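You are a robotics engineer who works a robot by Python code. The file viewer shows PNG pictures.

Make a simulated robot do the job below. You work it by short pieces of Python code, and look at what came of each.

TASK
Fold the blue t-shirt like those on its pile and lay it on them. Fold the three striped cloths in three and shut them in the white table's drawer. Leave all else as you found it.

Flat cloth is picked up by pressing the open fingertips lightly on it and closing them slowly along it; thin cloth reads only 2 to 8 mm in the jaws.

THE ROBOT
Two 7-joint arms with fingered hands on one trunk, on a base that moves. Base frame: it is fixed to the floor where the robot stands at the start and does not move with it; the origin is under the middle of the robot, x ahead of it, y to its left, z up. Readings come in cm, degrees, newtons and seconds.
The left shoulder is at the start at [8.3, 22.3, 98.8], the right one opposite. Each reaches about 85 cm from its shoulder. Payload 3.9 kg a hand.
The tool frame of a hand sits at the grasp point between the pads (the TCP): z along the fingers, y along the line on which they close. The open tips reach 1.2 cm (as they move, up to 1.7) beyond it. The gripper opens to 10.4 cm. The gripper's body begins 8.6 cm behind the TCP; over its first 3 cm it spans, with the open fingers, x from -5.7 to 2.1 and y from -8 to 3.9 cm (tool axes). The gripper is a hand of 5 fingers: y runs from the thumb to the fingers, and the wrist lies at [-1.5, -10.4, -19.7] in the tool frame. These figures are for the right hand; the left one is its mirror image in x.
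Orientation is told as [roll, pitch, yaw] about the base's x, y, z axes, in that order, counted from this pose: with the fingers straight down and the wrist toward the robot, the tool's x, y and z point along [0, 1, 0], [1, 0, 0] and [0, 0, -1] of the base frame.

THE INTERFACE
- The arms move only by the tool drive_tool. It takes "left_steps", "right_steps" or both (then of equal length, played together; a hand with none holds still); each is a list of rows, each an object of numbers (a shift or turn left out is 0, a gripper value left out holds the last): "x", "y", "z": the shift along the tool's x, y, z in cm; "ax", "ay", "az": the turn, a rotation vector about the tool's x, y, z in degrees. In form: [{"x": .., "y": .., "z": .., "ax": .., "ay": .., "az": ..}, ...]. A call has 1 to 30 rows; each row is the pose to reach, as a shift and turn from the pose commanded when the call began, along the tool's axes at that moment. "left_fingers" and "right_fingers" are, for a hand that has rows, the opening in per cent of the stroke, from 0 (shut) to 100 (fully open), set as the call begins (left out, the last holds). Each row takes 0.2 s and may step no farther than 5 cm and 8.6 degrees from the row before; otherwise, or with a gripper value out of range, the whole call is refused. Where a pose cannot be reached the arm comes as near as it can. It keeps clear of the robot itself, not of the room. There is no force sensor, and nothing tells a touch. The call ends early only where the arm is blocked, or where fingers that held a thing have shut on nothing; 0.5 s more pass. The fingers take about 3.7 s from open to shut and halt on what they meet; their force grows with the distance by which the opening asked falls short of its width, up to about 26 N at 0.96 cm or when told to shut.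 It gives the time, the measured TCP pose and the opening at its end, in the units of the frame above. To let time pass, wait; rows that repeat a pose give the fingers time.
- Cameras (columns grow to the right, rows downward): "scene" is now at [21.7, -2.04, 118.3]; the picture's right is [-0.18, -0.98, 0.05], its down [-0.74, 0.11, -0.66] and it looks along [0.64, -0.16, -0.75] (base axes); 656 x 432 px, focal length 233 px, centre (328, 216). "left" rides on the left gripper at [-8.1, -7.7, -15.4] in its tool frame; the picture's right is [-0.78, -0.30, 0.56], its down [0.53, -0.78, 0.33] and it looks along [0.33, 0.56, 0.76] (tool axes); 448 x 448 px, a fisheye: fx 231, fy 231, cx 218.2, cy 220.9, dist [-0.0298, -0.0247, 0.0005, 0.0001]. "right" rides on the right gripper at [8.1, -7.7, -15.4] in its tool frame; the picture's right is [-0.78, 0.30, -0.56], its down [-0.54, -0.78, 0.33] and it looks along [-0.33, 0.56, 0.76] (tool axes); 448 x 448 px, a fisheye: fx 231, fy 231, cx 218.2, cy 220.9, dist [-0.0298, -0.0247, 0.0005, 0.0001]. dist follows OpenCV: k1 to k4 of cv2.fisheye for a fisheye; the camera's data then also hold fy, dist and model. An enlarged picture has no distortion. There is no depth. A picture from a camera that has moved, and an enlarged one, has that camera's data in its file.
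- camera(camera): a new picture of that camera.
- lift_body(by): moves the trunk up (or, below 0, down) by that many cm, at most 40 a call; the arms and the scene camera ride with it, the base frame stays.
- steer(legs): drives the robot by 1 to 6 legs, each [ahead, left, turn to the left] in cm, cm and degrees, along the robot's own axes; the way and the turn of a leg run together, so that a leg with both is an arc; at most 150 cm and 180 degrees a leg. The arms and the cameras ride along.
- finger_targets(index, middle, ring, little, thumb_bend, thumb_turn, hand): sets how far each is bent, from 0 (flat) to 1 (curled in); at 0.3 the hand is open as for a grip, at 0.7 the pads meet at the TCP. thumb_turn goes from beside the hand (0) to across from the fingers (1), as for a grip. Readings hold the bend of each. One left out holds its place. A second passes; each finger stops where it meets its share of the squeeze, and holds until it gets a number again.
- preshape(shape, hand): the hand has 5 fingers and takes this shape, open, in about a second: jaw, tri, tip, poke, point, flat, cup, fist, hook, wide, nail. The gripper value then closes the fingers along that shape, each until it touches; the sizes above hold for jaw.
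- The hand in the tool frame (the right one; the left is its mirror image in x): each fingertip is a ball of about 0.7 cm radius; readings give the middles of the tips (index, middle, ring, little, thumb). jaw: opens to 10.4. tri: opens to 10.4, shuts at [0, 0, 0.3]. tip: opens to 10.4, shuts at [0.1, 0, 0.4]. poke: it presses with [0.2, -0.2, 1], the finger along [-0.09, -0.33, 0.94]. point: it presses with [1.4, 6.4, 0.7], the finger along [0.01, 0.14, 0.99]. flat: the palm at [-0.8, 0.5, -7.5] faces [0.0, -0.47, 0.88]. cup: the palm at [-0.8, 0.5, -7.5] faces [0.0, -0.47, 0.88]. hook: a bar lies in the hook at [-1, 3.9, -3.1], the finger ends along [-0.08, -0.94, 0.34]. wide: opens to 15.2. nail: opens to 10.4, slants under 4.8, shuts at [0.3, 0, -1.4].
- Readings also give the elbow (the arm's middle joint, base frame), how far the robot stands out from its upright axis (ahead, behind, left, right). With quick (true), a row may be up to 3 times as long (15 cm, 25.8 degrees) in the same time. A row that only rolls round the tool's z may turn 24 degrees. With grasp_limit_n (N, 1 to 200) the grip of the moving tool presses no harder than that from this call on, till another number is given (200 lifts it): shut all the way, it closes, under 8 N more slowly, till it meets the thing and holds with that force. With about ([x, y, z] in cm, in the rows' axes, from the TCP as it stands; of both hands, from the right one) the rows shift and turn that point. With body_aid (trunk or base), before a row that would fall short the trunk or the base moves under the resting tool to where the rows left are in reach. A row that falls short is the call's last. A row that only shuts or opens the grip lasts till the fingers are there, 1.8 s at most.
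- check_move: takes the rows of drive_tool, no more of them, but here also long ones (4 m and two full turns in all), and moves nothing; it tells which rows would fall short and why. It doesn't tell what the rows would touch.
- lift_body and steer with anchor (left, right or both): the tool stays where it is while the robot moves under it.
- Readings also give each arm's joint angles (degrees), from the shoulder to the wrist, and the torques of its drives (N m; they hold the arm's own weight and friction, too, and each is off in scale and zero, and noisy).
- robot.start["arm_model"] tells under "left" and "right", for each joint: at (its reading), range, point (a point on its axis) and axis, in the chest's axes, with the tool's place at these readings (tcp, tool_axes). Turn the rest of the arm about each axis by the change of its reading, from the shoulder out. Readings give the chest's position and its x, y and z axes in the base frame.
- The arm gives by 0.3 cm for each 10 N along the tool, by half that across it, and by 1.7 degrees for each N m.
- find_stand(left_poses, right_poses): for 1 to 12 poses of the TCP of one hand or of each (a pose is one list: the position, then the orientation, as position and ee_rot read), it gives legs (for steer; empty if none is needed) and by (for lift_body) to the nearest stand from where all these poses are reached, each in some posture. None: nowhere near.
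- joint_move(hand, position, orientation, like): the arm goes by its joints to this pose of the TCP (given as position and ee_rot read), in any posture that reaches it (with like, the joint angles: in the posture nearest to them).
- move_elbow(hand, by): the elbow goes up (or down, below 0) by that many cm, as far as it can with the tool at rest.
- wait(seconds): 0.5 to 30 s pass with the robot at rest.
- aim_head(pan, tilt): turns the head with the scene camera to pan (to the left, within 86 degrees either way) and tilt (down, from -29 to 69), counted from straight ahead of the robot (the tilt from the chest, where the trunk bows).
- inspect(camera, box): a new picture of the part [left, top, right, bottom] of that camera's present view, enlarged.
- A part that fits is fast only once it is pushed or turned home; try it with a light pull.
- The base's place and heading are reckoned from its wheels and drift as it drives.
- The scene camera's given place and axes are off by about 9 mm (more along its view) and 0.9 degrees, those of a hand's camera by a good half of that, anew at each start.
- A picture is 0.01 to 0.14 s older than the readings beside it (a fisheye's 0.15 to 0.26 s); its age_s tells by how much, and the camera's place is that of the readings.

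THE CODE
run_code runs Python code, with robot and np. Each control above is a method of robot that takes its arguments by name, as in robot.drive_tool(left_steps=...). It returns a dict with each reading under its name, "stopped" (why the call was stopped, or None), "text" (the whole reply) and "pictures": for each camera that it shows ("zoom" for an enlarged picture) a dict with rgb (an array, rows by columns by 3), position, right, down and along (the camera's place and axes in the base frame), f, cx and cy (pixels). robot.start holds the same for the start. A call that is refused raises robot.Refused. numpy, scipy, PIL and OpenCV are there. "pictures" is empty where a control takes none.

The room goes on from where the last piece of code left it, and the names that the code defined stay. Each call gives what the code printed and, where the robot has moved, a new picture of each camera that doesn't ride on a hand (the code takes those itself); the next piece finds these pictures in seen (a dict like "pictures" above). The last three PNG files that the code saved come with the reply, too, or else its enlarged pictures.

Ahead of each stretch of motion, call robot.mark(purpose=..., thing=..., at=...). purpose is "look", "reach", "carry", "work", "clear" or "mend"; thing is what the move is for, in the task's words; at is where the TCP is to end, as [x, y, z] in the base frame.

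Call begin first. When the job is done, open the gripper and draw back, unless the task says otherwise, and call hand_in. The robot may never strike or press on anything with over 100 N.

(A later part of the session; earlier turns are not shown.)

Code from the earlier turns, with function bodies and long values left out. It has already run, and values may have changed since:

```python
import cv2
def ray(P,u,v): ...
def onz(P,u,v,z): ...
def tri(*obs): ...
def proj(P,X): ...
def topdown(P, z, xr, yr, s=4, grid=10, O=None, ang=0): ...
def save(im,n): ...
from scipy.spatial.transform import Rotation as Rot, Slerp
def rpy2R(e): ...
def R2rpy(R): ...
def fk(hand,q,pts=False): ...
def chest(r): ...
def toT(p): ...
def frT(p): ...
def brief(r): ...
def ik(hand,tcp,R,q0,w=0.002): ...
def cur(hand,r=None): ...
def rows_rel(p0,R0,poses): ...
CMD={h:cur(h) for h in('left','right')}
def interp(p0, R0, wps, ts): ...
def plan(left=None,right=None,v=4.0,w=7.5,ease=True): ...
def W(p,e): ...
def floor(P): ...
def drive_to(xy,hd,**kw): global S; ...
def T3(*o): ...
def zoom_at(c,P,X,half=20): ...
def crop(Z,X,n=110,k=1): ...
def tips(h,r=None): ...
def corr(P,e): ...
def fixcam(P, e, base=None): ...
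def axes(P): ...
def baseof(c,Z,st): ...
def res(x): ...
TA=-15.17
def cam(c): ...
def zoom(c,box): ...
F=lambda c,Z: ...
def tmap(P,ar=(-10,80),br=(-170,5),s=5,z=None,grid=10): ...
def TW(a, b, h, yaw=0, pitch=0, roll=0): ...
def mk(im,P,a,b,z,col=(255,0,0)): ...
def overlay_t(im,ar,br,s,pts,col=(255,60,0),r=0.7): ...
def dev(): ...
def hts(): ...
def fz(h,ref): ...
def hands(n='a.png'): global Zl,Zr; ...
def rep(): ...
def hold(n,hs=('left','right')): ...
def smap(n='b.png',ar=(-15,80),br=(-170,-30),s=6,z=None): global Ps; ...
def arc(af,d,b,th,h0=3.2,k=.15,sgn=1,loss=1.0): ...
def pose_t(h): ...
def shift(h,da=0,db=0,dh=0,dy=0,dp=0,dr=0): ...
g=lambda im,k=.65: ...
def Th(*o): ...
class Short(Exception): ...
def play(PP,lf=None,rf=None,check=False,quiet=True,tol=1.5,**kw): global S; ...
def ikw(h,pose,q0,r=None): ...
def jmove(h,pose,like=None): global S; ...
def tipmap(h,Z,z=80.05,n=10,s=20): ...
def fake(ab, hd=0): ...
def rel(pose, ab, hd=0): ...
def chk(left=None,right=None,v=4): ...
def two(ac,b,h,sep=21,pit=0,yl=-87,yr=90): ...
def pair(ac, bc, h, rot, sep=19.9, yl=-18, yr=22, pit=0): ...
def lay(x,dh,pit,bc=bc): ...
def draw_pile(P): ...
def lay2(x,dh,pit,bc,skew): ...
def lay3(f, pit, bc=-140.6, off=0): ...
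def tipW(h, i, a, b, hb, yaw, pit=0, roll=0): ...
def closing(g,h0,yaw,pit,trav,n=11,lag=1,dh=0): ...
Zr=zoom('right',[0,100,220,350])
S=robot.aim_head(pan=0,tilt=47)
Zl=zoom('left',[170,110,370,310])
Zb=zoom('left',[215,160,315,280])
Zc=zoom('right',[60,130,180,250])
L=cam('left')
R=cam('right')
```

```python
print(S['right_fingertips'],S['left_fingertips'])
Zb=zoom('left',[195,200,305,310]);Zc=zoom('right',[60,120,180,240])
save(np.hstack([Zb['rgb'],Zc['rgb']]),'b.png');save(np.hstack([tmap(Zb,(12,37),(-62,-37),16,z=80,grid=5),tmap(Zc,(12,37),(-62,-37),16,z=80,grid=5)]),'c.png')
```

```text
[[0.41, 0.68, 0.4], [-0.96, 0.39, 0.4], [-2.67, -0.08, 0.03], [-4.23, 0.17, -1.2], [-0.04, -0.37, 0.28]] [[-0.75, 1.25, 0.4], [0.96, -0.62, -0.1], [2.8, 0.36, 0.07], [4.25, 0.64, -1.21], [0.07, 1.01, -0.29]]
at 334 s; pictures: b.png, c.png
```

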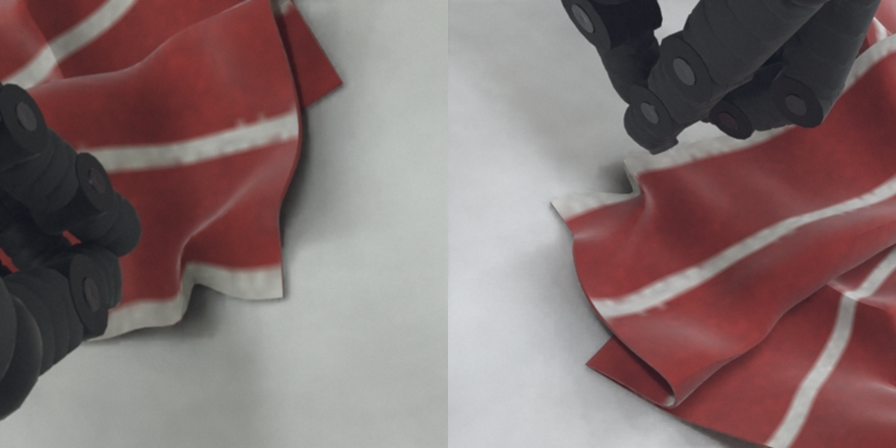

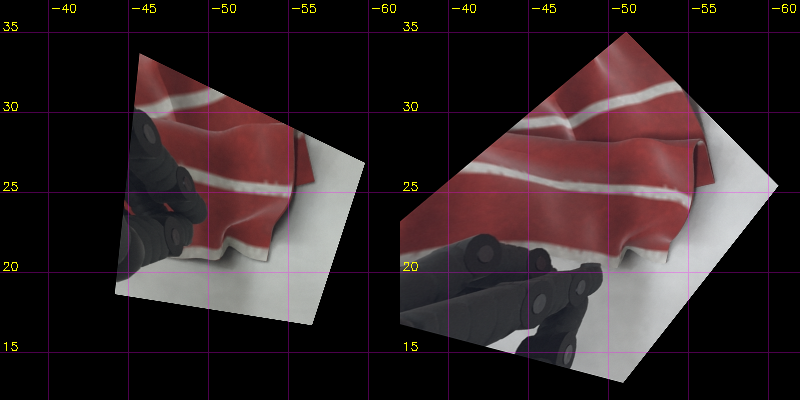

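```python
play(plan(left=[TW(21.8,-51.7,4.5,20,-2)],v=.4),lf=36,grasp_limit_n=6)
play(plan(left=[TW(22.0,-51.9,1.65,22,-2.5)],v=.7));print(hts(),dev(),S['left_fingertips'])
play(hold(8,('left',)),lf=0);print(hts(),S['left_opening'],S['left_fingertips'])
hands('a.png')
if S['left_opening']>.3:
    play(hold(6,('left',)));print(hts(),S['left_opening'],S['left_fingertips']);hands('b.png')
```

```text
{'left': 1.96, 'right': 6.97} {'left': array([-0.04, -0.06,  0.31]), 'right': array([ 0.01, -0.09, -0.03])} [[-0.62, 2.6, 0.49], [1.1, 2.66, 0.4], [2.83, 2.57, 0.03], [4.34, 2.83, -1.22], [0.02, -2.55, 0.29]]
{'left': 2.02, 'right': 6.97} 0.0 [[-0.61, 0.27, 0.36], [1.01, 0.11, 0.47], [2.88, 0.03, 0.07], [4.27, 0.24, -1.12], [-0.05, -1.14, 0.4]]
at 344 s; pictures: scene, a.png
```

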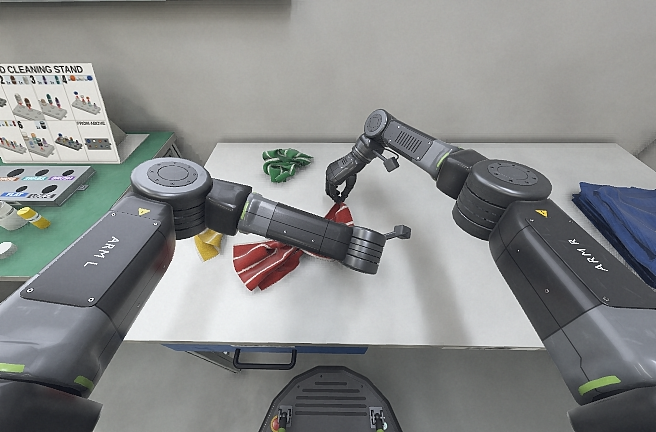

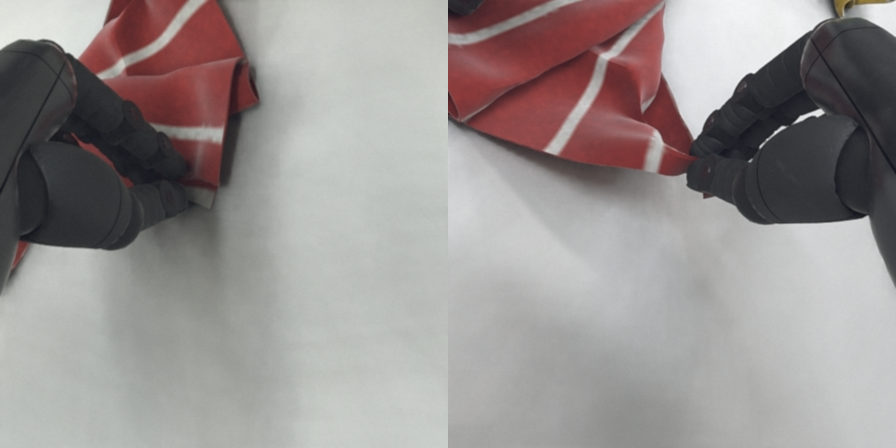

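```python
robot.mark(purpose='work',thing='red striped cloth',at=list(TW(20,-51,9)[0]))
play(plan(left=[TW(21.8,-51.8,4,20,-2),TW(19.5,-51,9,12,0)],v=[.8,1.8]));print(hts(),S['left_opening'],S['left_fingertips'])
hands('a.png');L=cam('left');R=cam('right');save(np.hstack([L['rgb'],R['rgb']]),'c.png')
```

```text
{'left': 8.98, 'right': 6.94} 0.0 [[-0.61, 0.27, 0.36], [1.01, 0.11, 0.47], [2.88, 0.03, 0.07], [4.27, 0.24, -1.12], [0.04, -1.07, 0.3]]
at 346 s; pictures: scene, a.png, c.png
```

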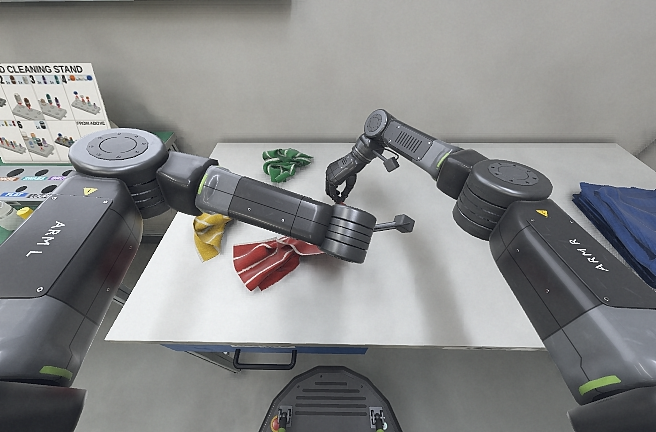

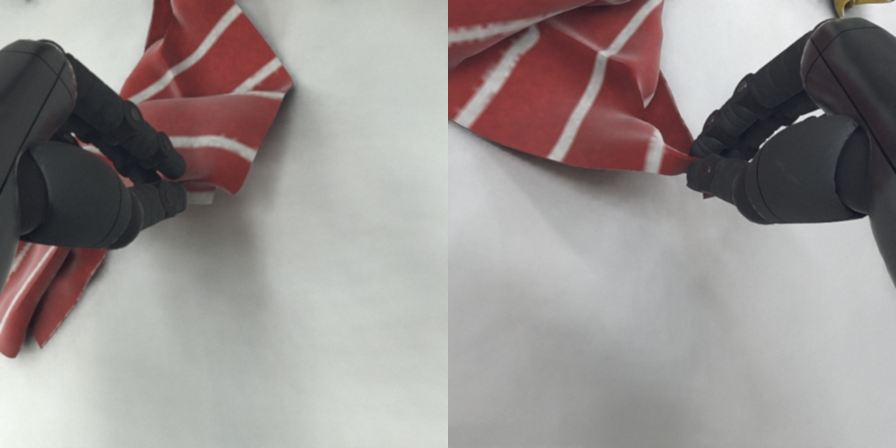

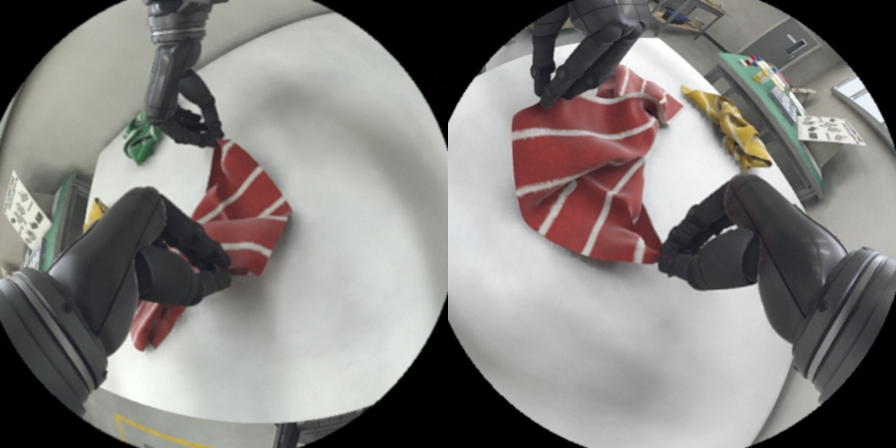

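```python
def pr(ac,bc,h,sep,rot=0,yl=-35,yr=35,pit=0): return pair(ac,bc,h,rot,sep,yl,yr,pit)
print(np.round(pose_t('left'),1),np.round(pose_t('right'),1))
robot.mark(purpose='work',thing='red striped cloth',at=list(TW(28,-50,42)[0]))
Lw=[TW(19,-48,22,0),TW(22,-47,36,-20),TW(28,-47,42,-35)];Rw=[TW(35,-58,22,90),TW(33,-65,36,60),TW(28,-69,42,35)]
play(plan(left=Lw,right=Rw,v=3,w=7),quiet=False)
L=cam('left');R=cam('right');save(np.hstack([L['rgb'],R['rgb']]),'c.png')
Za=zoom('scene',[250,70,480,260]);save(Za['rgb'],'a.png')
```

```text
[ 19.5 -51.    9.   12.    0.    0. ] [ 37. -52.   7. 105.   0.   0.]
t 351.1 stopped None base [36.45, -35.6, -15.5] chest [34.98, -35.2, 115.54] bow 3.2 travel [-27.0, 12.1] out [55.0, 38.0, 42.0, 53.0]
  left [84.67, -46.01, 121.37] [-0.1, -0.2, -50.1] open 0.0 q [115.5, 25.3, -73.7, 87.3, 90.7, -83.9, 31.4] elbow [74.7, -10.1, 127.5]
  right [78.96, -67.36, 121.24] [0.0, 0.1, 19.9] open 0.0 q [131.6, 48.3, -97.6, 90.8, 110.0, -74.3, 10.2] elbow [44.5, -84.8, 129.7]
at 352 s; pictures: scene, c.png, a.png
```

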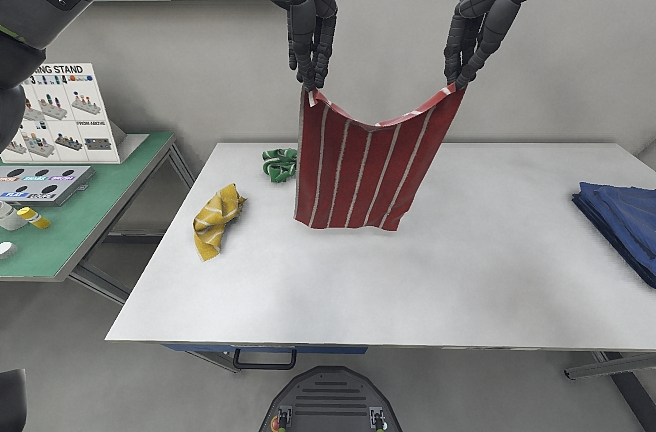

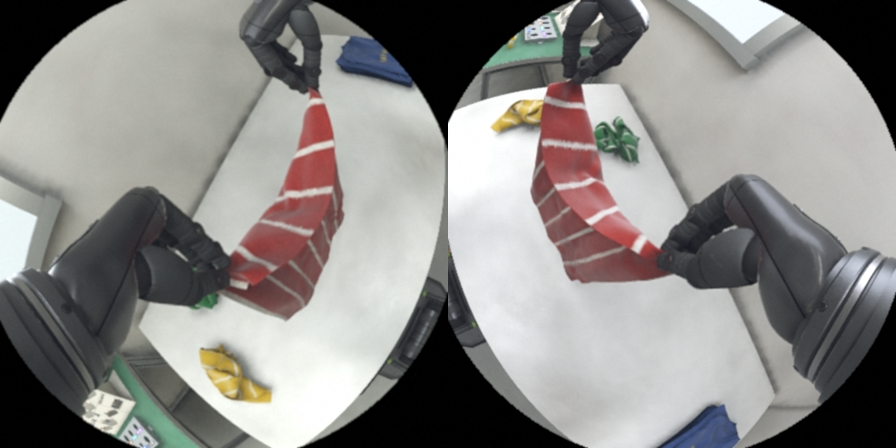

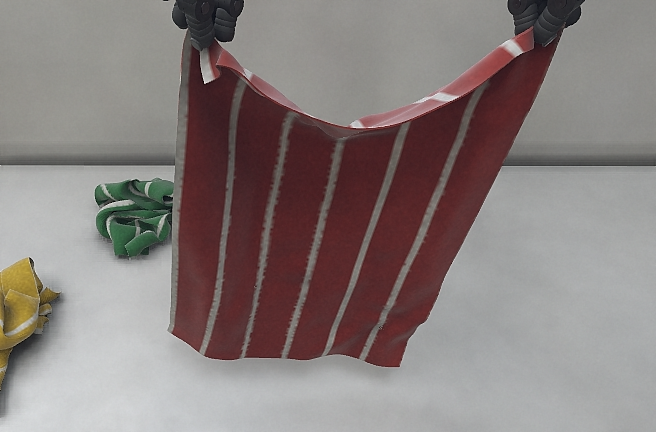

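```python
print('BL',Th((Za,168,331),(L,287,320),(R,83,192)),'BR',Th((Za,400,366),(R,122,280)))
Zb=zoom('left',[200,80,360,330]);Zc=zoom('right',[70,70,230,290]);save(np.hstack([cv2.copyMakeBorder(z['rgb'],0,448-z['rgb'].shape[0],0,0,0) for z in(Zb,Zc)]),'b.png')
print([Th((Za,*a),(L,*b),(R,*c))[0] for a,b,c in (((246,72),(268,268),(584-448,106)),((298,112),(310,233),(598-448,146)),((356,123),(331,190),(602-448,180)),((441,94),(333,145),(620-448,207)),((520,47),(324,102),(643-448,236)))])
```

```text
BL (array([ 28.4, -41. ,   7.3]), [2.05, 1.53, 3.41]) BR (array([ 27.5, -66.7,   4.7]), [0.5, 0.5])
[array([ 27.4, -49.3,  38.7]), array([ 26.8, -53.8,  36.6]), array([ 26. , -58.2,  36.5]), array([ 25.9, -62.7,  38.7]), array([ 26.2, -66.5,  41.3])]
at 353 s; pictures: b.png
```

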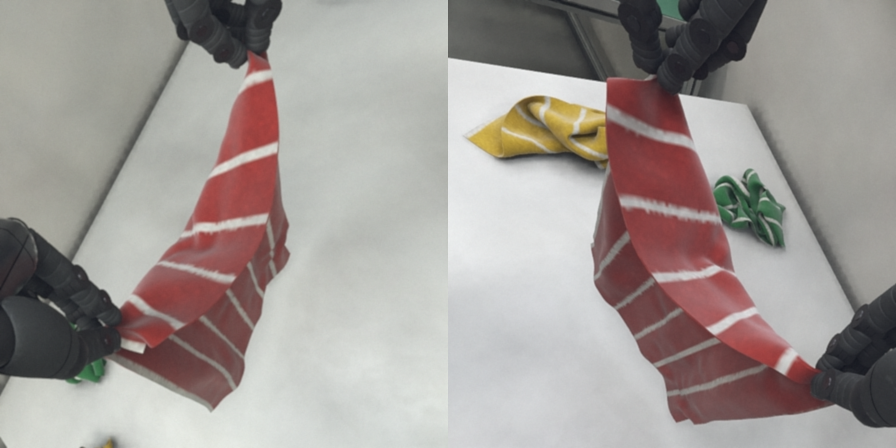

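```python
w=pr(32,-57,43,24.4)
play(plan(left=[w[0]],right=[w[1]],v=1.5))
drive_to(frT([-20.5,-79]),TA)
print(np.round(pose_t('left'),1),np.round(pose_t('right'),1))
L=cam('left');R=cam('right');save(np.hstack([L['rgb'],R['rgb']]),'c.png')
Za=zoom('scene',[250,70,480,260]);save(Za['rgb'],'a.png')
```

```text
t 357.3 stopped None base [29.4, -64.16, -14.7] chest [28.24, -64.24, 115.51] bow 3.2 travel [-27.0, 12.1] out [59.0, 38.0, 42.0, 50.0]
  left [82.46, -73.54, 122.34] [-0.1, -0.1, -49.6] open 0.0 q [115.4, 24.3, -74.1, 77.4, 91.4, -83.6, 22.3] elbow [67.8, -39.3, 127.5]
  right [76.27, -97.25, 122.27] [0.1, 0.1, 20.4] open 0.0 q [128.9, 42.9, -96.4, 79.4, 110.4, -75.4, 4.3] elbow [40.9, -112.0, 130.0]
[ 33.  -74.   43.  -34.4  -0.1  -0.1] [ 33.2 -98.5  43.   35.6   0.1   0.1]
at 358 s; pictures: scene, c.png, a.png
```

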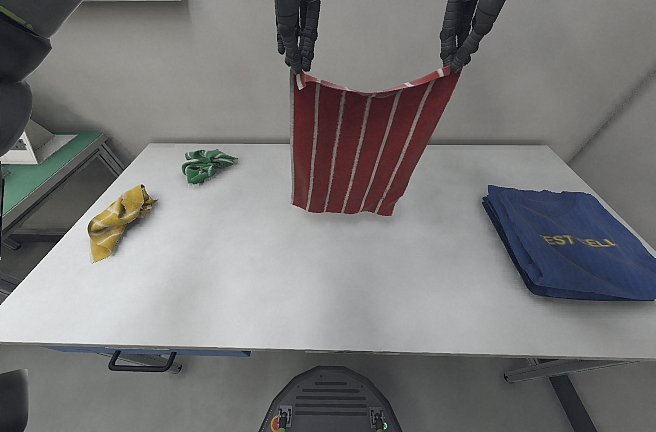

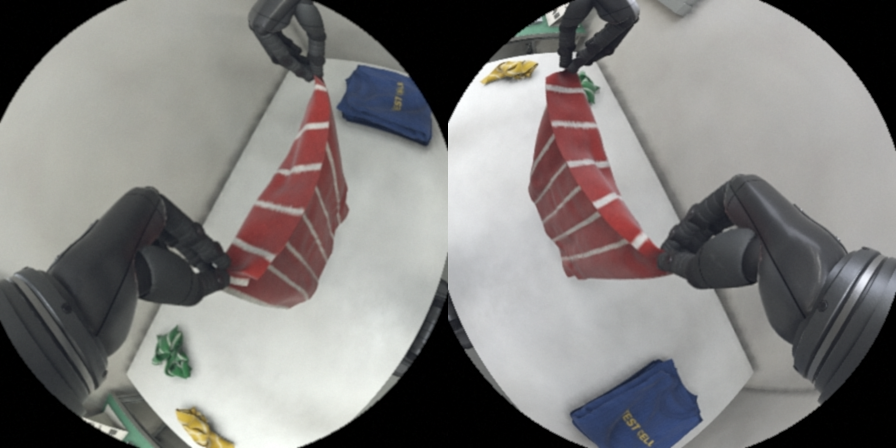

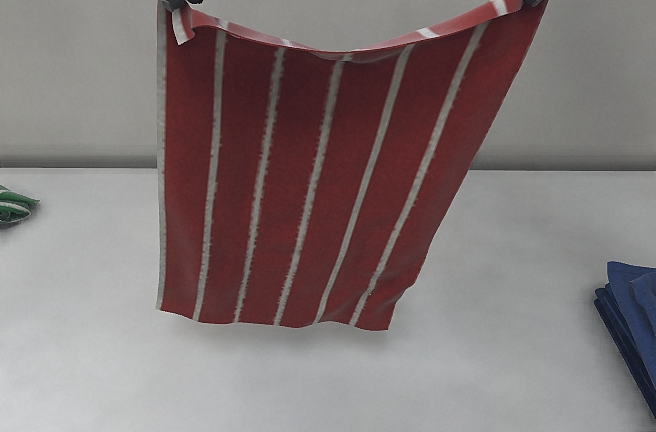

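```python
bc=-85;sep=25.5
wp=[pr(46,bc,40.5,sep),pr(44.5,bc,37.5,sep),pr(35,bc,29,sep),pr(23,bc,18,sep),pr(13,bc,9,sep,pit=5),pr(7,bc,5,sep,pit=10)]
robot.mark(purpose='work',thing='red striped cloth',at=list(wp[-1][0][0]))
play(plan(left=[w[0] for w in wp],right=[w[1] for w in wp],v=[2.5,1.5,2.5,2.5,2.5,2]),quiet=False)
L=cam('left');R=cam('right');save(np.hstack([L['rgb'],R['rgb']]),'c.png')
def cmap(bc,n='b.png',ar=(-5,55),w=28,s=12,z=80.0):
    Ps=cam('scene');br=(bc-w,bc+w)
    uv=proj(Ps,np.array([frT([a,b,z]) for a in ar for b in br]))
    Z=zoom('scene',[int(max(0,uv[:,0].min())),int(max(0,uv[:,1].min())),int(min(656,uv[:,0].max())),int(min(432,uv[:,1].max()))])
    save(tmap(Z,ar,br,s,z=z,grid=5),n);return Z
Z=cmap(bc)
```

```text
Traceback (most recent call last):
  File "code120", line 5, in <module>
    play(plan(left=[w[0] for w in wp],right=[w[1] for w in wp],v=[2.5,1.5,2.5,2.5,2.5,2]),quiet=False)
    ~~~~^^^^^^^^^^^^^^^^^^^^^^^^^^^^^^^^^^^^^^^^^^^^^^^^^^^^^^^^^^^^^^^^^^^^^^^^^^^^^^^^^^^^^^^^^^^^^^
  File "code33", line 11, in play
    if 'every row is in reach' not in r['text']: raise Short('NOT MOVED: '+r['text'].split('\nleft fingertips')[0].split('\nright fingertips')[0])
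                                                 ^^^^^^^^^^^^^^^^^^^^^^^^^^^^^^^^^^^^^^^^^^^^^^^^^^^^^^^^^^^^^^^^^^^^^^^^^^^^^^^^^^^^^^^^^^^^^^^^^
Short: NOT MOVED: right hand would fall short: row 29, 30 (row 29: joint 4 at its end (1 is at the shoulder); short by 1.8 cm and 1.0 degrees; the last pose is in reach with the trunk moved by 5.0 cm; with body_aid the robot looks for a place from which the rows are in reach)
at 358 s; pictures: scene
```

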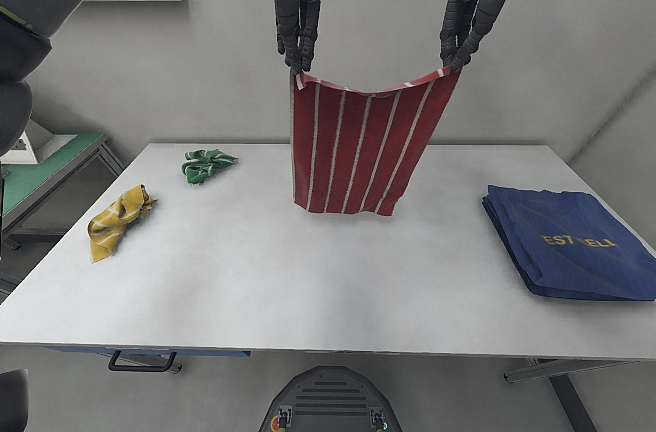

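```python
def lift(by,**kw):
    global S
    S=robot.lift_body(by=by,**kw);CMD.update({h:cur(h) for h in('left','right')});brief(S)
lift(6)
play(plan(left=[w[0] for w in wp],right=[w[1] for w in wp],v=[2.5,1.5,2.5,2.5,2.5,2]),quiet=False)
L=cam('left');R=cam('right');save(np.hstack([L['rgb'],R['rgb']]),'c.png')
def cmap(bc,n='b.png',ar=(-5,55),w=28,s=12,z=80.0):
    Ps=cam('scene');br=(bc-w,bc+w)
    uv=proj(Ps,np.array([frT([a,b,z]) for a in ar for b in br]))
    Z=zoom('scene',[int(max(0,uv[:,0].min())),int(max(0,uv[:,1].min())),int(min(656,uv[:,0].max())),int(min(432,uv[:,1].max()))])
    save(tmap(Z,ar,br,s,z=z,grid=5),n);return Z
Z=cmap(bc)
```

```text
t 360.0 stopped None base [29.4, -64.15, -14.7] chest [27.25, -63.89, 121.66] bow 1.0 travel [-33.0, 6.1] out [59.0, 35.0, 38.0, 48.0]
  left [82.55, -73.45, 128.24] [-0.2, -0.1, -49.6] open 0.0 q [98.5, 16.3, -48.5, 75.0, 70.8, -99.0, 18.0] elbow [68.8, -43.7, 127.2]
  right [76.35, -97.2, 128.15] [0.1, 0.1, 20.4] open 0.0 q [100.3, 36.3, -52.6, 77.2, 83.6, -96.8, 5.6] elbow [46.4, -110.6, 127.3]
t 367.9 stopped None base [29.4, -64.15, -14.7] chest [26.9, -63.78, 121.62] bow 0.8 travel [-33.0, 6.1] out [34.0, 35.0, 48.0, 58.0]
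  left [57.92, -65.15, 84.34] [0.2, 9.7, -50.0] open 0.0 q [37.0, 38.4, -72.0, 133.2, 27.1, -84.0, 46.4] elbow [57.1, -29.1, 100.3]
  right [51.12, -89.65, 84.38] [-0.3, 9.9, 19.8] open 0.0 q [35.4, 66.0, -69.5, 137.8, 35.7, -63.2, 39.7] elbow [26.5, -116.8, 109.6]
at 368 s; pictures: scene, c.png, b.png
```

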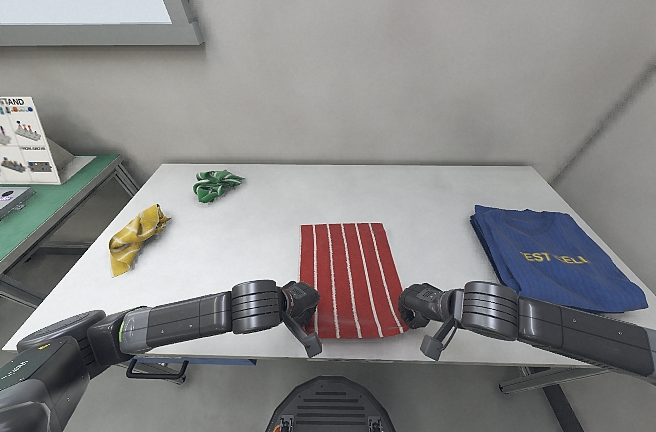

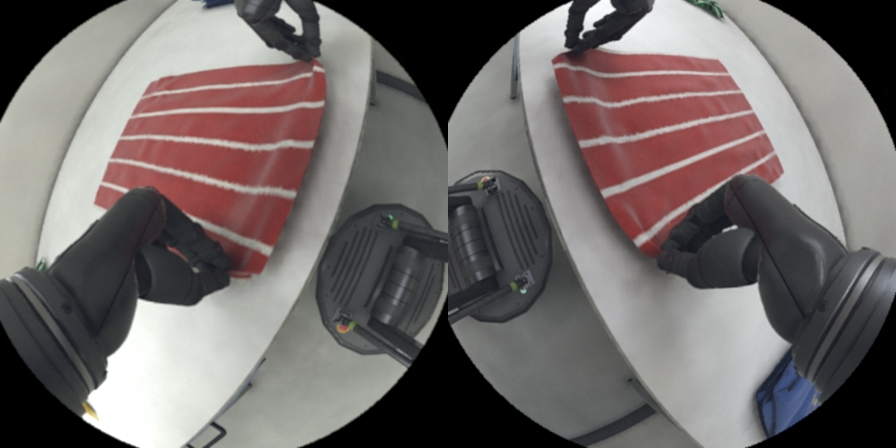

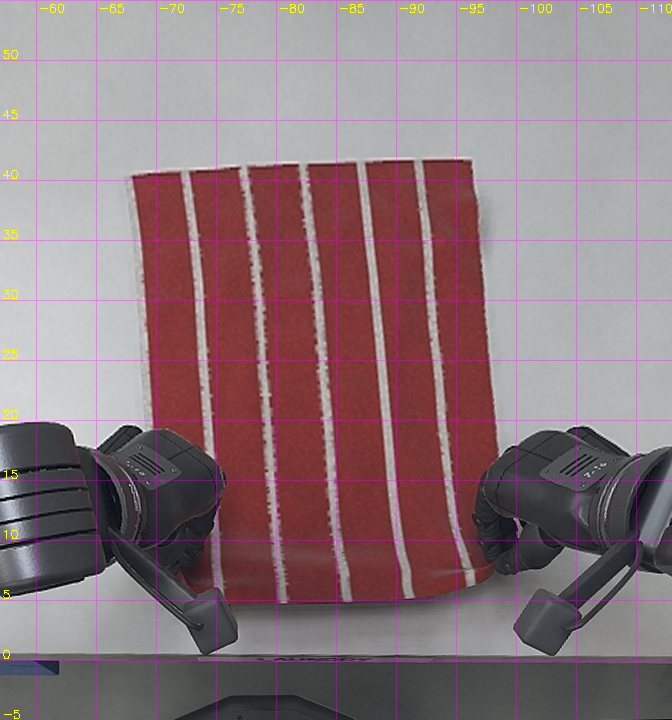

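```python
Zb=zoom('left',[200,40,360,310]);Zc=zoom('right',[80,40,240,310]);Za=zoom('scene',[290,290,430,350])
save(np.hstack([Zb['rgb'],Zc['rgb']]),'b.png');save(Za['rgb'],'a.png');print(Zb['rgb'].shape)
```

```text
(448, 448, 3)
at 368 s; pictures: b.png, a.png
```

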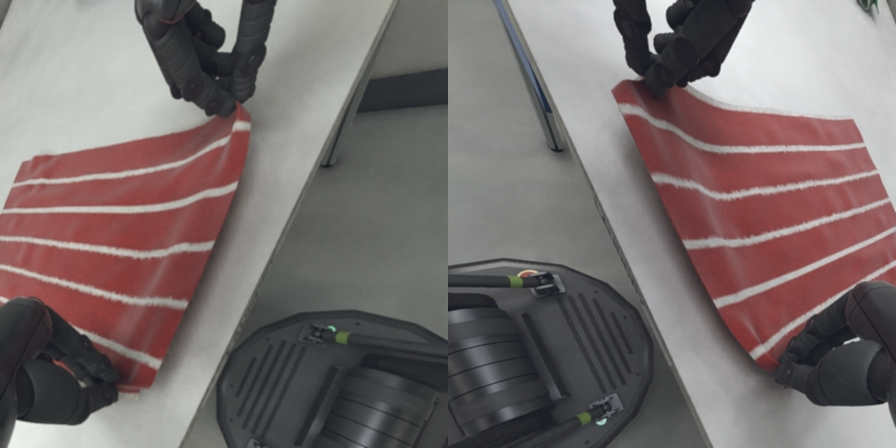

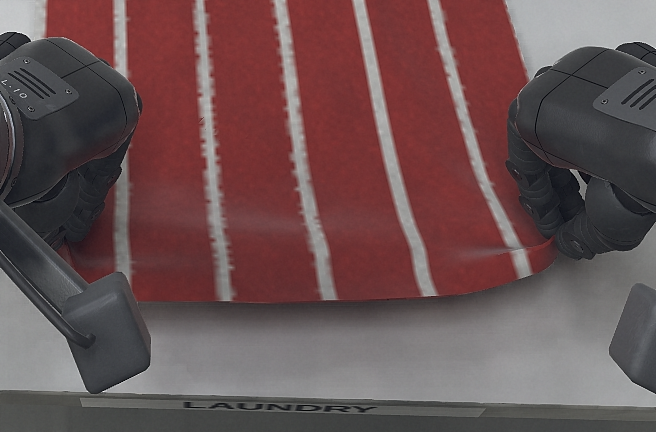

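```python
print(Th((Za,329,299),(Zb,213,246),(Zc,236,244)),Th((Za,224,300),(Zb,187,305),(Zc,204,178)),Th((Za,429,295),(Zb,236,186),(Zc,268,304)))
```

```text
(array([  4.1, -85.5,   3.6]), [0.08, 0.06, 0.05]) (array([  4. , -80.5,   3.9]), [0.03, 0.01, 0.03]) (array([  4.6, -90.6,   3.4]), [0.08, 0.03, 0.05])
at 368 s; pictures: none, as the robot has not moved
```

```python
def TWp(a,b,h,yaw=0,wpit=0,pit=0):
    p,R=TW(a,b,h,yaw,pit);ax=Rot.from_euler('z',TA,degrees=True).apply([0,1,0])
    return p,Rot.from_rotvec(ax*np.radians(wpit)).as_matrix()@R
Lw=[];Rw=[]
for th in (40,65,90,115,140,165,178):
    f=th/180;c=(1-np.cos(np.radians(th)))/2
    Lw.append(TWp(*arc(14.9,8.7,-72.25+1.0*c,th,h0=2.7,k=.1),-35+15*f,10+35*f));Rw.append(TWp(*arc(15.9,9.4,-97.75+1.1*c,th,h0=2.7,k=.1),35-15*f,10+35*f))
robot.mark(purpose='work',thing='red striped cloth',at=list(Lw[-1][0]))
play(plan(left=Lw,right=Rw,v=1.6,w=5),quiet=False)
L=cam('left');R=cam('right');save(np.hstack([L['rgb'],R['rgb']]),'c.png');Z=cmap(bc);save(Z['rgb'],'a.png')
```

```text
t 372.3 stopped None base [29.4, -64.15, -14.6] chest [27.17, -63.84, 121.58] bow 1.0 travel [-33.0, 6.1] out [58.0, 35.0, 40.0, 46.0]
  left [73.2, -68.24, 82.28] [-18.7, 40.8, -42.2] open 0.0 q [53.9, 20.3, -61.4, 72.8, 68.2, -89.4, 27.6] elbow [63.8, -40.3, 103.5]
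  right [68.17, -93.15, 82.41] [18.6, 41.2, 12.1] open 0.0 q [58.7, 32.7, -68.0, 71.2, 78.7, -85.2, 18.1] elbow [44.79, -108.2, 107.0]
at 372 s; pictures: scene, c.png, b.png, a.png
```

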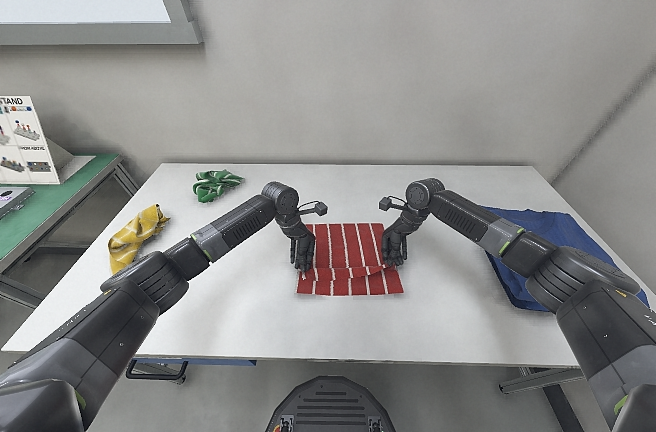

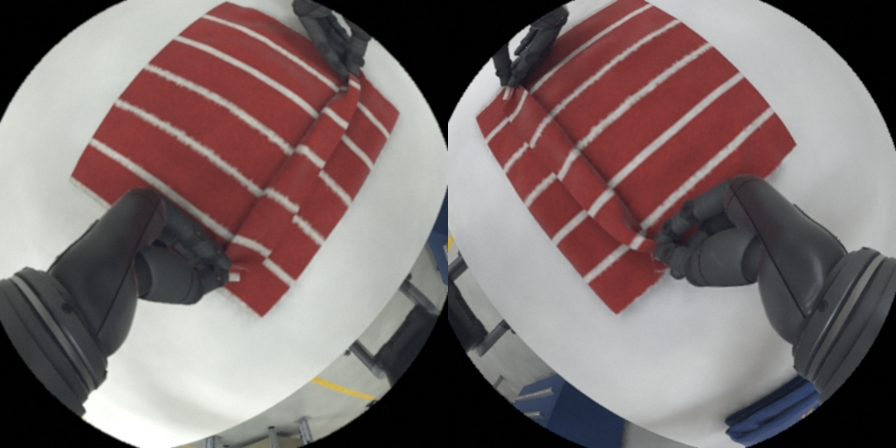

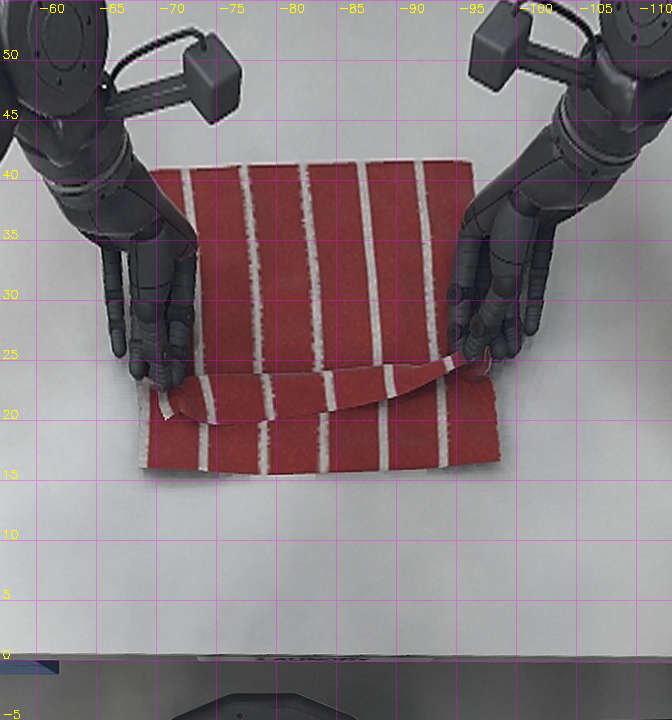

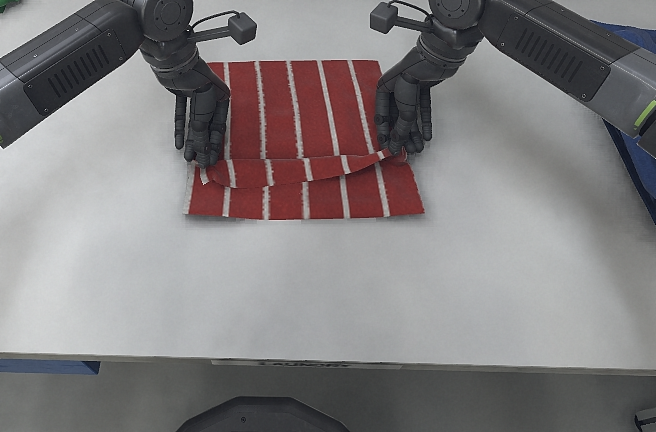

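```python
lp=toT(CMD['left'][0]);rp=toT(CMD['right'][0])
play(plan(left=[TWp(lp[0]+.3,lp[1],3.6,-20,25),TWp(lp[0]+.8,lp[1],3.9,-20,5)],right=[TWp(rp[0]+.2,rp[1],3.6,20,25),TWp(rp[0]+.5,rp[1],3.9,20,5)],w=6),lf=35,rf=35)
L=cam('left');R=cam('right');save(np.hstack([L['rgb'],R['rgb']]),'c.png');Z=cmap(bc,ar=(5,50),w=22,s=14);hands('a.png');print(S['left_opening'],S['right_opening'])
```

```text
3.53 3.8
at 374 s; pictures: scene, c.png, b.png, a.png
```

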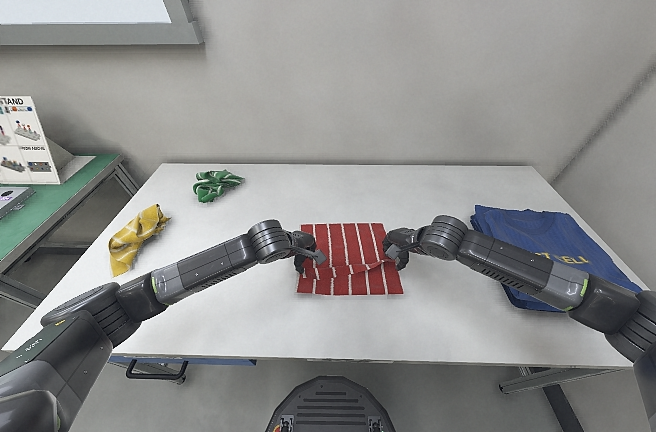

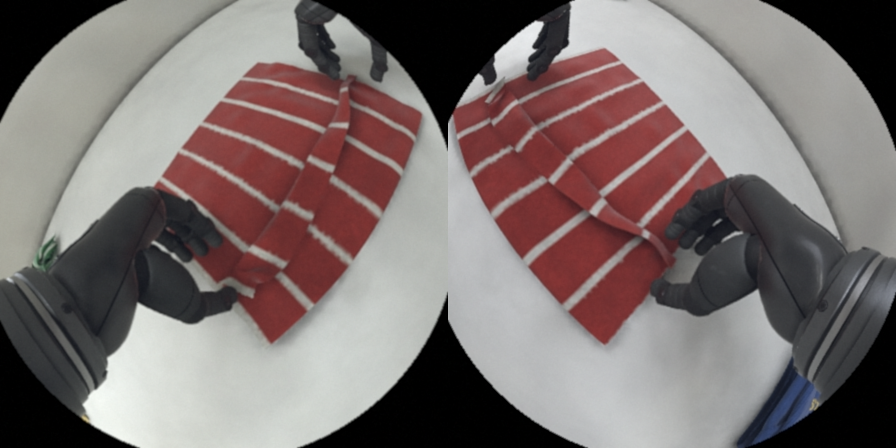

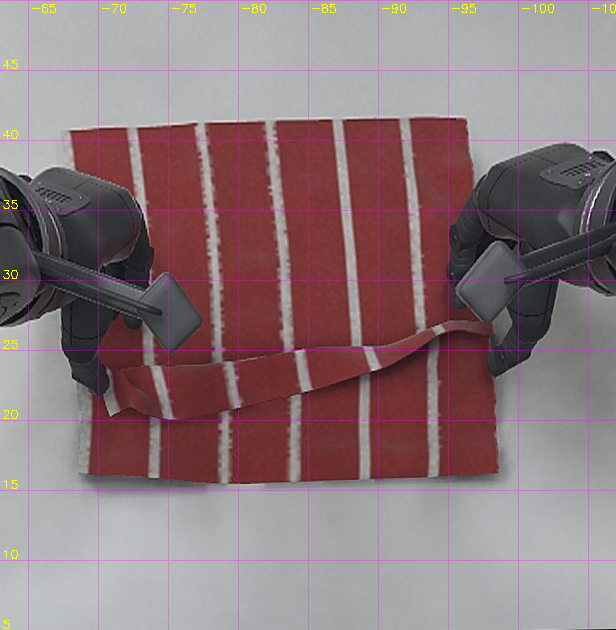

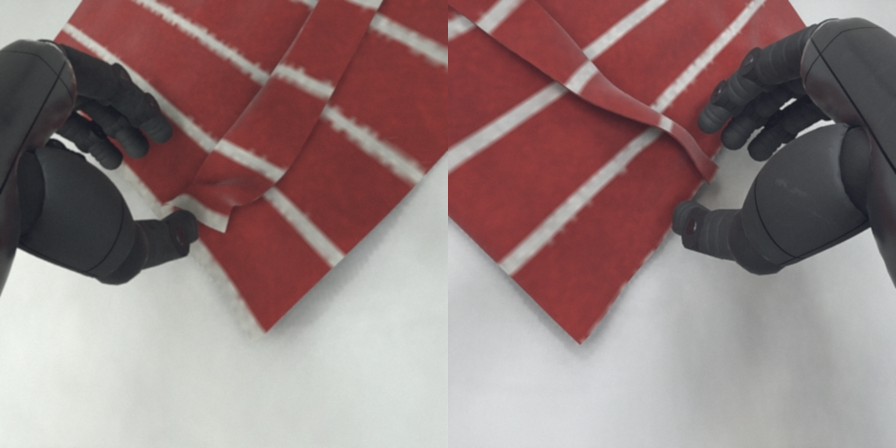

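```python
robot.mark(purpose='work',thing='red striped cloth',at=list(TW(29,-69,3)[0]))
Lw=[TW(25,-69,8,-22),TW(33,-60,10,-25),TW(39,-55,10,-25),TW(41,-54,10,-25),TW(41,-54,10,-25),TW(41,-54,10,-25)]
Rw=[tipW('right',4,22.5,-96,3,22,-6),tipW('right',4,22.3,-92.5,1.4,25,-12),tipW('right',4,24.2,-86,1.4,25,-12),tipW('right',4,25.7,-78,1.4,25,-12),tipW('right',4,27,-69,1.4,25,-12),tipW('right',4,29,-70,6,22,-8)]
play(plan(left=Lw,right=Rw,v=[2.5,3,2.5,1.6,1.6,2.2]))
play(plan(left=[TW(39.5,-67,6,-15)],right=[TW(40,-94,7,20)],v=3.5),lf=40,rf=40,quiet=False)
Z=cmap(bc,ar=(5,50),w=22,s=14);hands('a.png')
```

```text
t 383.4 stopped None base [29.4, -64.15, -14.7] chest [27.21, -63.79, 121.62] bow 1.0 travel [-33.0, 6.1] out [67.0, 35.0, 43.0, 46.0]
  left [90.65, -68.55, 85.37] [0.1, -0.2, -30.0] open 3.96 q [56.9, 26.2, -63.8, 76.7, 39.2, -59.0, 32.9] elbow [64.5, -37.3, 105.5]
  right [83.96, -94.68, 86.34] [0.0, -0.1, 4.5] open 4.19 q [56.0, 30.6, -59.9, 77.2, 45.8, -57.6, 22.1] elbow [44.9, -107.2, 105.8]
at 383 s; pictures: scene, b.png, a.png
```

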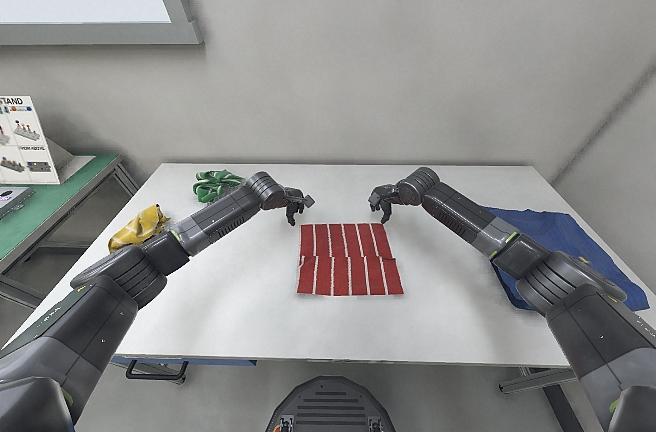

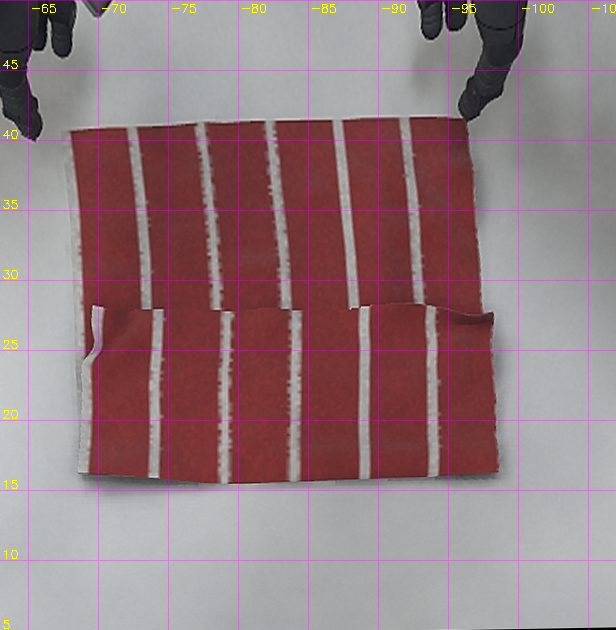

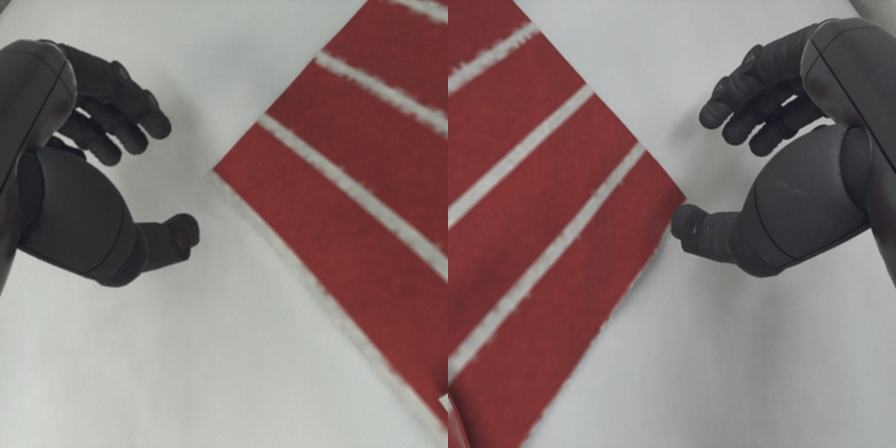

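```python
robot.mark(purpose='reach',thing='red striped cloth',at=list(TW(39.2,-69.8,1.9)[0]))
gl=(39.15,-69.9);gr=(39.95,-94.4)
play(plan(left=[TW(*gl,3,0,-2.5),TW(*gl,1.65,0,-2.5)],right=[TW(*gr,3,5,-2.5),TW(*gr,1.65,5,-2.5)],v=[1.6,.7]),lf=32,rf=32,grasp_limit_n=6);print(hts(),dev())
play(hold(8),lf=0,rf=0);print(hts(),S['left_fingertips'],S['right_fingertips'])
robot.mark(purpose='work',thing='red striped cloth',at=list(TW(38.5,-69.9,5)[0]))
play(plan(left=[TW(38.4,-69.9,5,0,-5)],right=[TW(39.2,-94.4,5,5,-5)],v=1))
Z=cmap(bc,ar=(5,50),w=22,s=14);hands('a.png')
```

```text
{'left': 1.95, 'right': 2.05} {'left': array([ 0.03, -0.06,  0.3 ]), 'right': array([-0.02, -0.03,  0.4 ])}
{'left': 1.94, 'right': 2.02} [[-0.61, 0.26, 0.42], [1.16, -0.02, 0.44], [2.83, -0.07, -0.08], [4.2, 0.19, -1.2], [0.09, -0.5, 0.32]] [[0.57, 0.22, 0.38], [-1.11, -0.13, 0.37], [-2.7, 0.02, 0.03], [-4.3, 0.16, -1.21], [-0.2, -0.55, 0.36]]
at 391 s; pictures: scene, b.png, a.png
```

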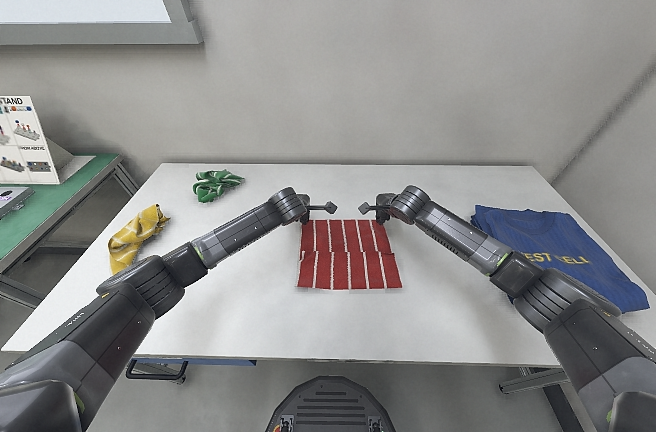

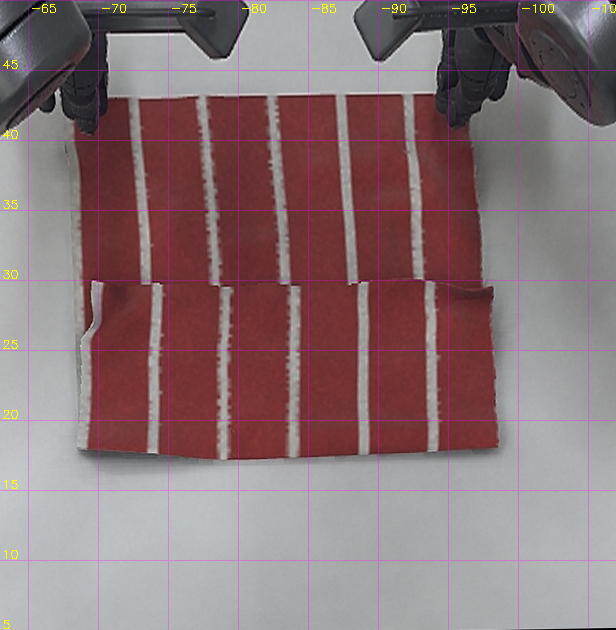

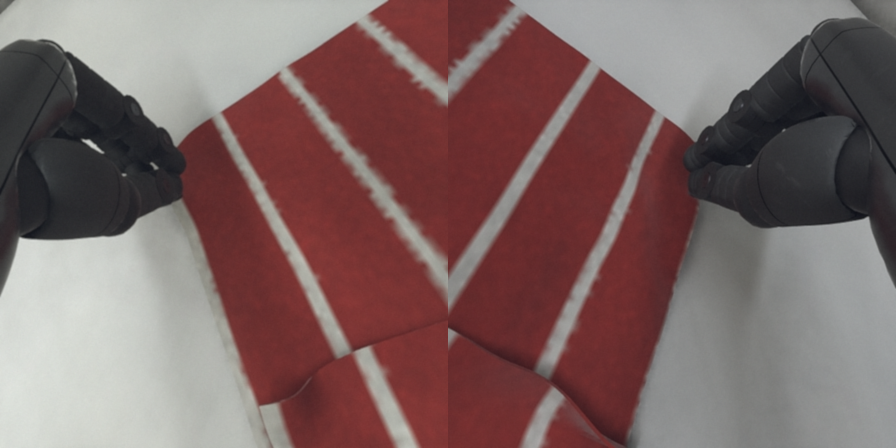

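```python
Lw=[];Rw=[]
for th in (40,65,90,115,140,165,178):
    f=th/180;c=(1-np.cos(np.radians(th)))/2
    Lw.append(TWp(*arc(31.0,8.35,-69.9-1.2*c+.2*f,th,h0=2.9,k=.1,sgn=-1),-8*f,-5-38*f));Rw.append(TWp(*arc(31.45,8.7,-94.4-1.2*c-.4*f,th,h0=2.9,k=.1,sgn=-1),5+5*f,-5-38*f))
robot.mark(purpose='work',thing='red striped cloth',at=list(Lw[-1][0]))
play(plan(left=Lw,right=Rw,v=1.6,w=5),quiet=False)
L=cam('left');R=cam('right');save(np.hstack([L['rgb'],R['rgb']]),'c.png');Z=cmap(bc,ar=(5,50),w=22,s=14)
```

```text
t 395.2 stopped None base [29.4, -64.15, -14.6] chest [26.94, -63.77, 121.58] bow 0.9 travel [-33.0, 6.1] out [46.0, 35.0, 46.0, 52.0]
  left [74.36, -68.21, 82.53] [7.2, -42.2, -26.1] open 0.0 q [26.0, 33.9, -77.6, 108.5, -50.1, -66.4, 89.0] elbow [52.8, -30.2, 96.2]
  right [67.82, -92.41, 82.58] [-9.1, -41.8, -1.8] open 0.0 q [10.8, 45.4, -57.8, 112.8, -53.1, -50.5, 88.8] elbow [24.6, -109.1, 97.9]
at 396 s; pictures: scene, c.png, b.png
```

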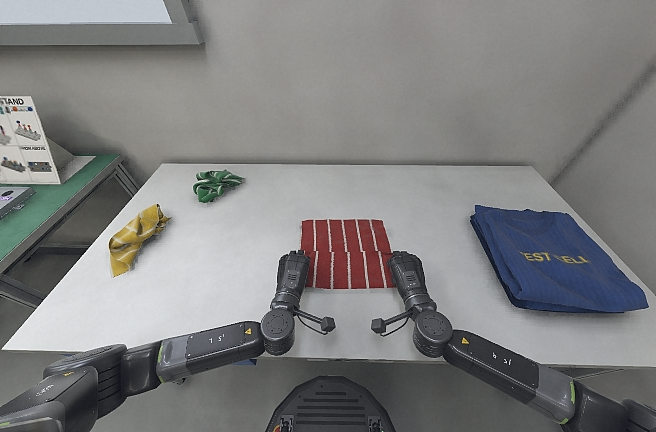

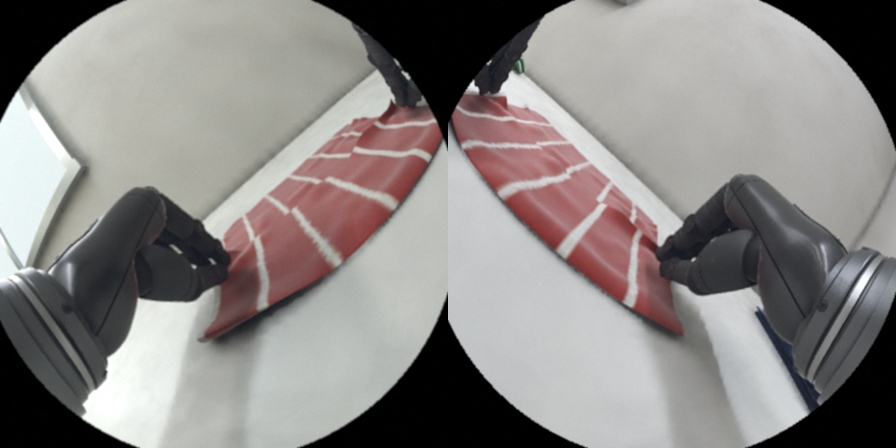

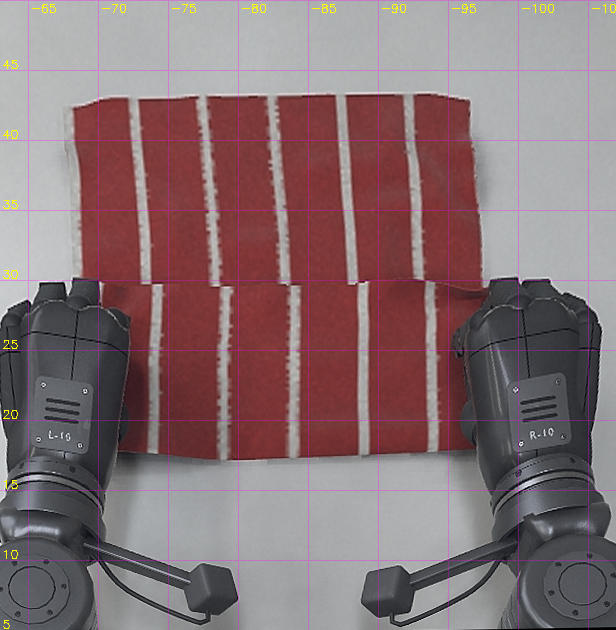

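```python
robot.mark(purpose='mend',thing='red striped cloth',at=list(TW(39.7,-69.9,1.9)[0]))
gl=(39.7,-70.1);gr=(40.3,-94.4)
play(plan(left=[TW(26,-70.5,6,-5,-32),TW(*gl,4.2,0,-1)],right=[TW(27,-95.5,6,8,-32),TW(*gr,4.2,5,-1)],v=2.5,w=7),lf=42,rf=42)
hands('a.png');save(np.hstack([tipmap('left',Zl,z=79.9),tipmap('right',Zr,z=79.9)]),'c.png');ref=S
print(S['left_fingertips'],S['right_fingertips'])
```

```text
[[-0.6, 2.91, 0.42], [1.11, 2.9, 0.37], [2.76, 2.93, 0.02], [4.32, 3.15, -1.17], [0.01, -2.9, 0.3]] [[0.58, 2.89, 0.35], [-1.05, 2.86, 0.39], [-2.81, 2.94, 0.01], [-4.34, 3.12, -1.17], [0.01, -3.06, 0.29]]
at 399 s; pictures: scene, a.png, c.png
```

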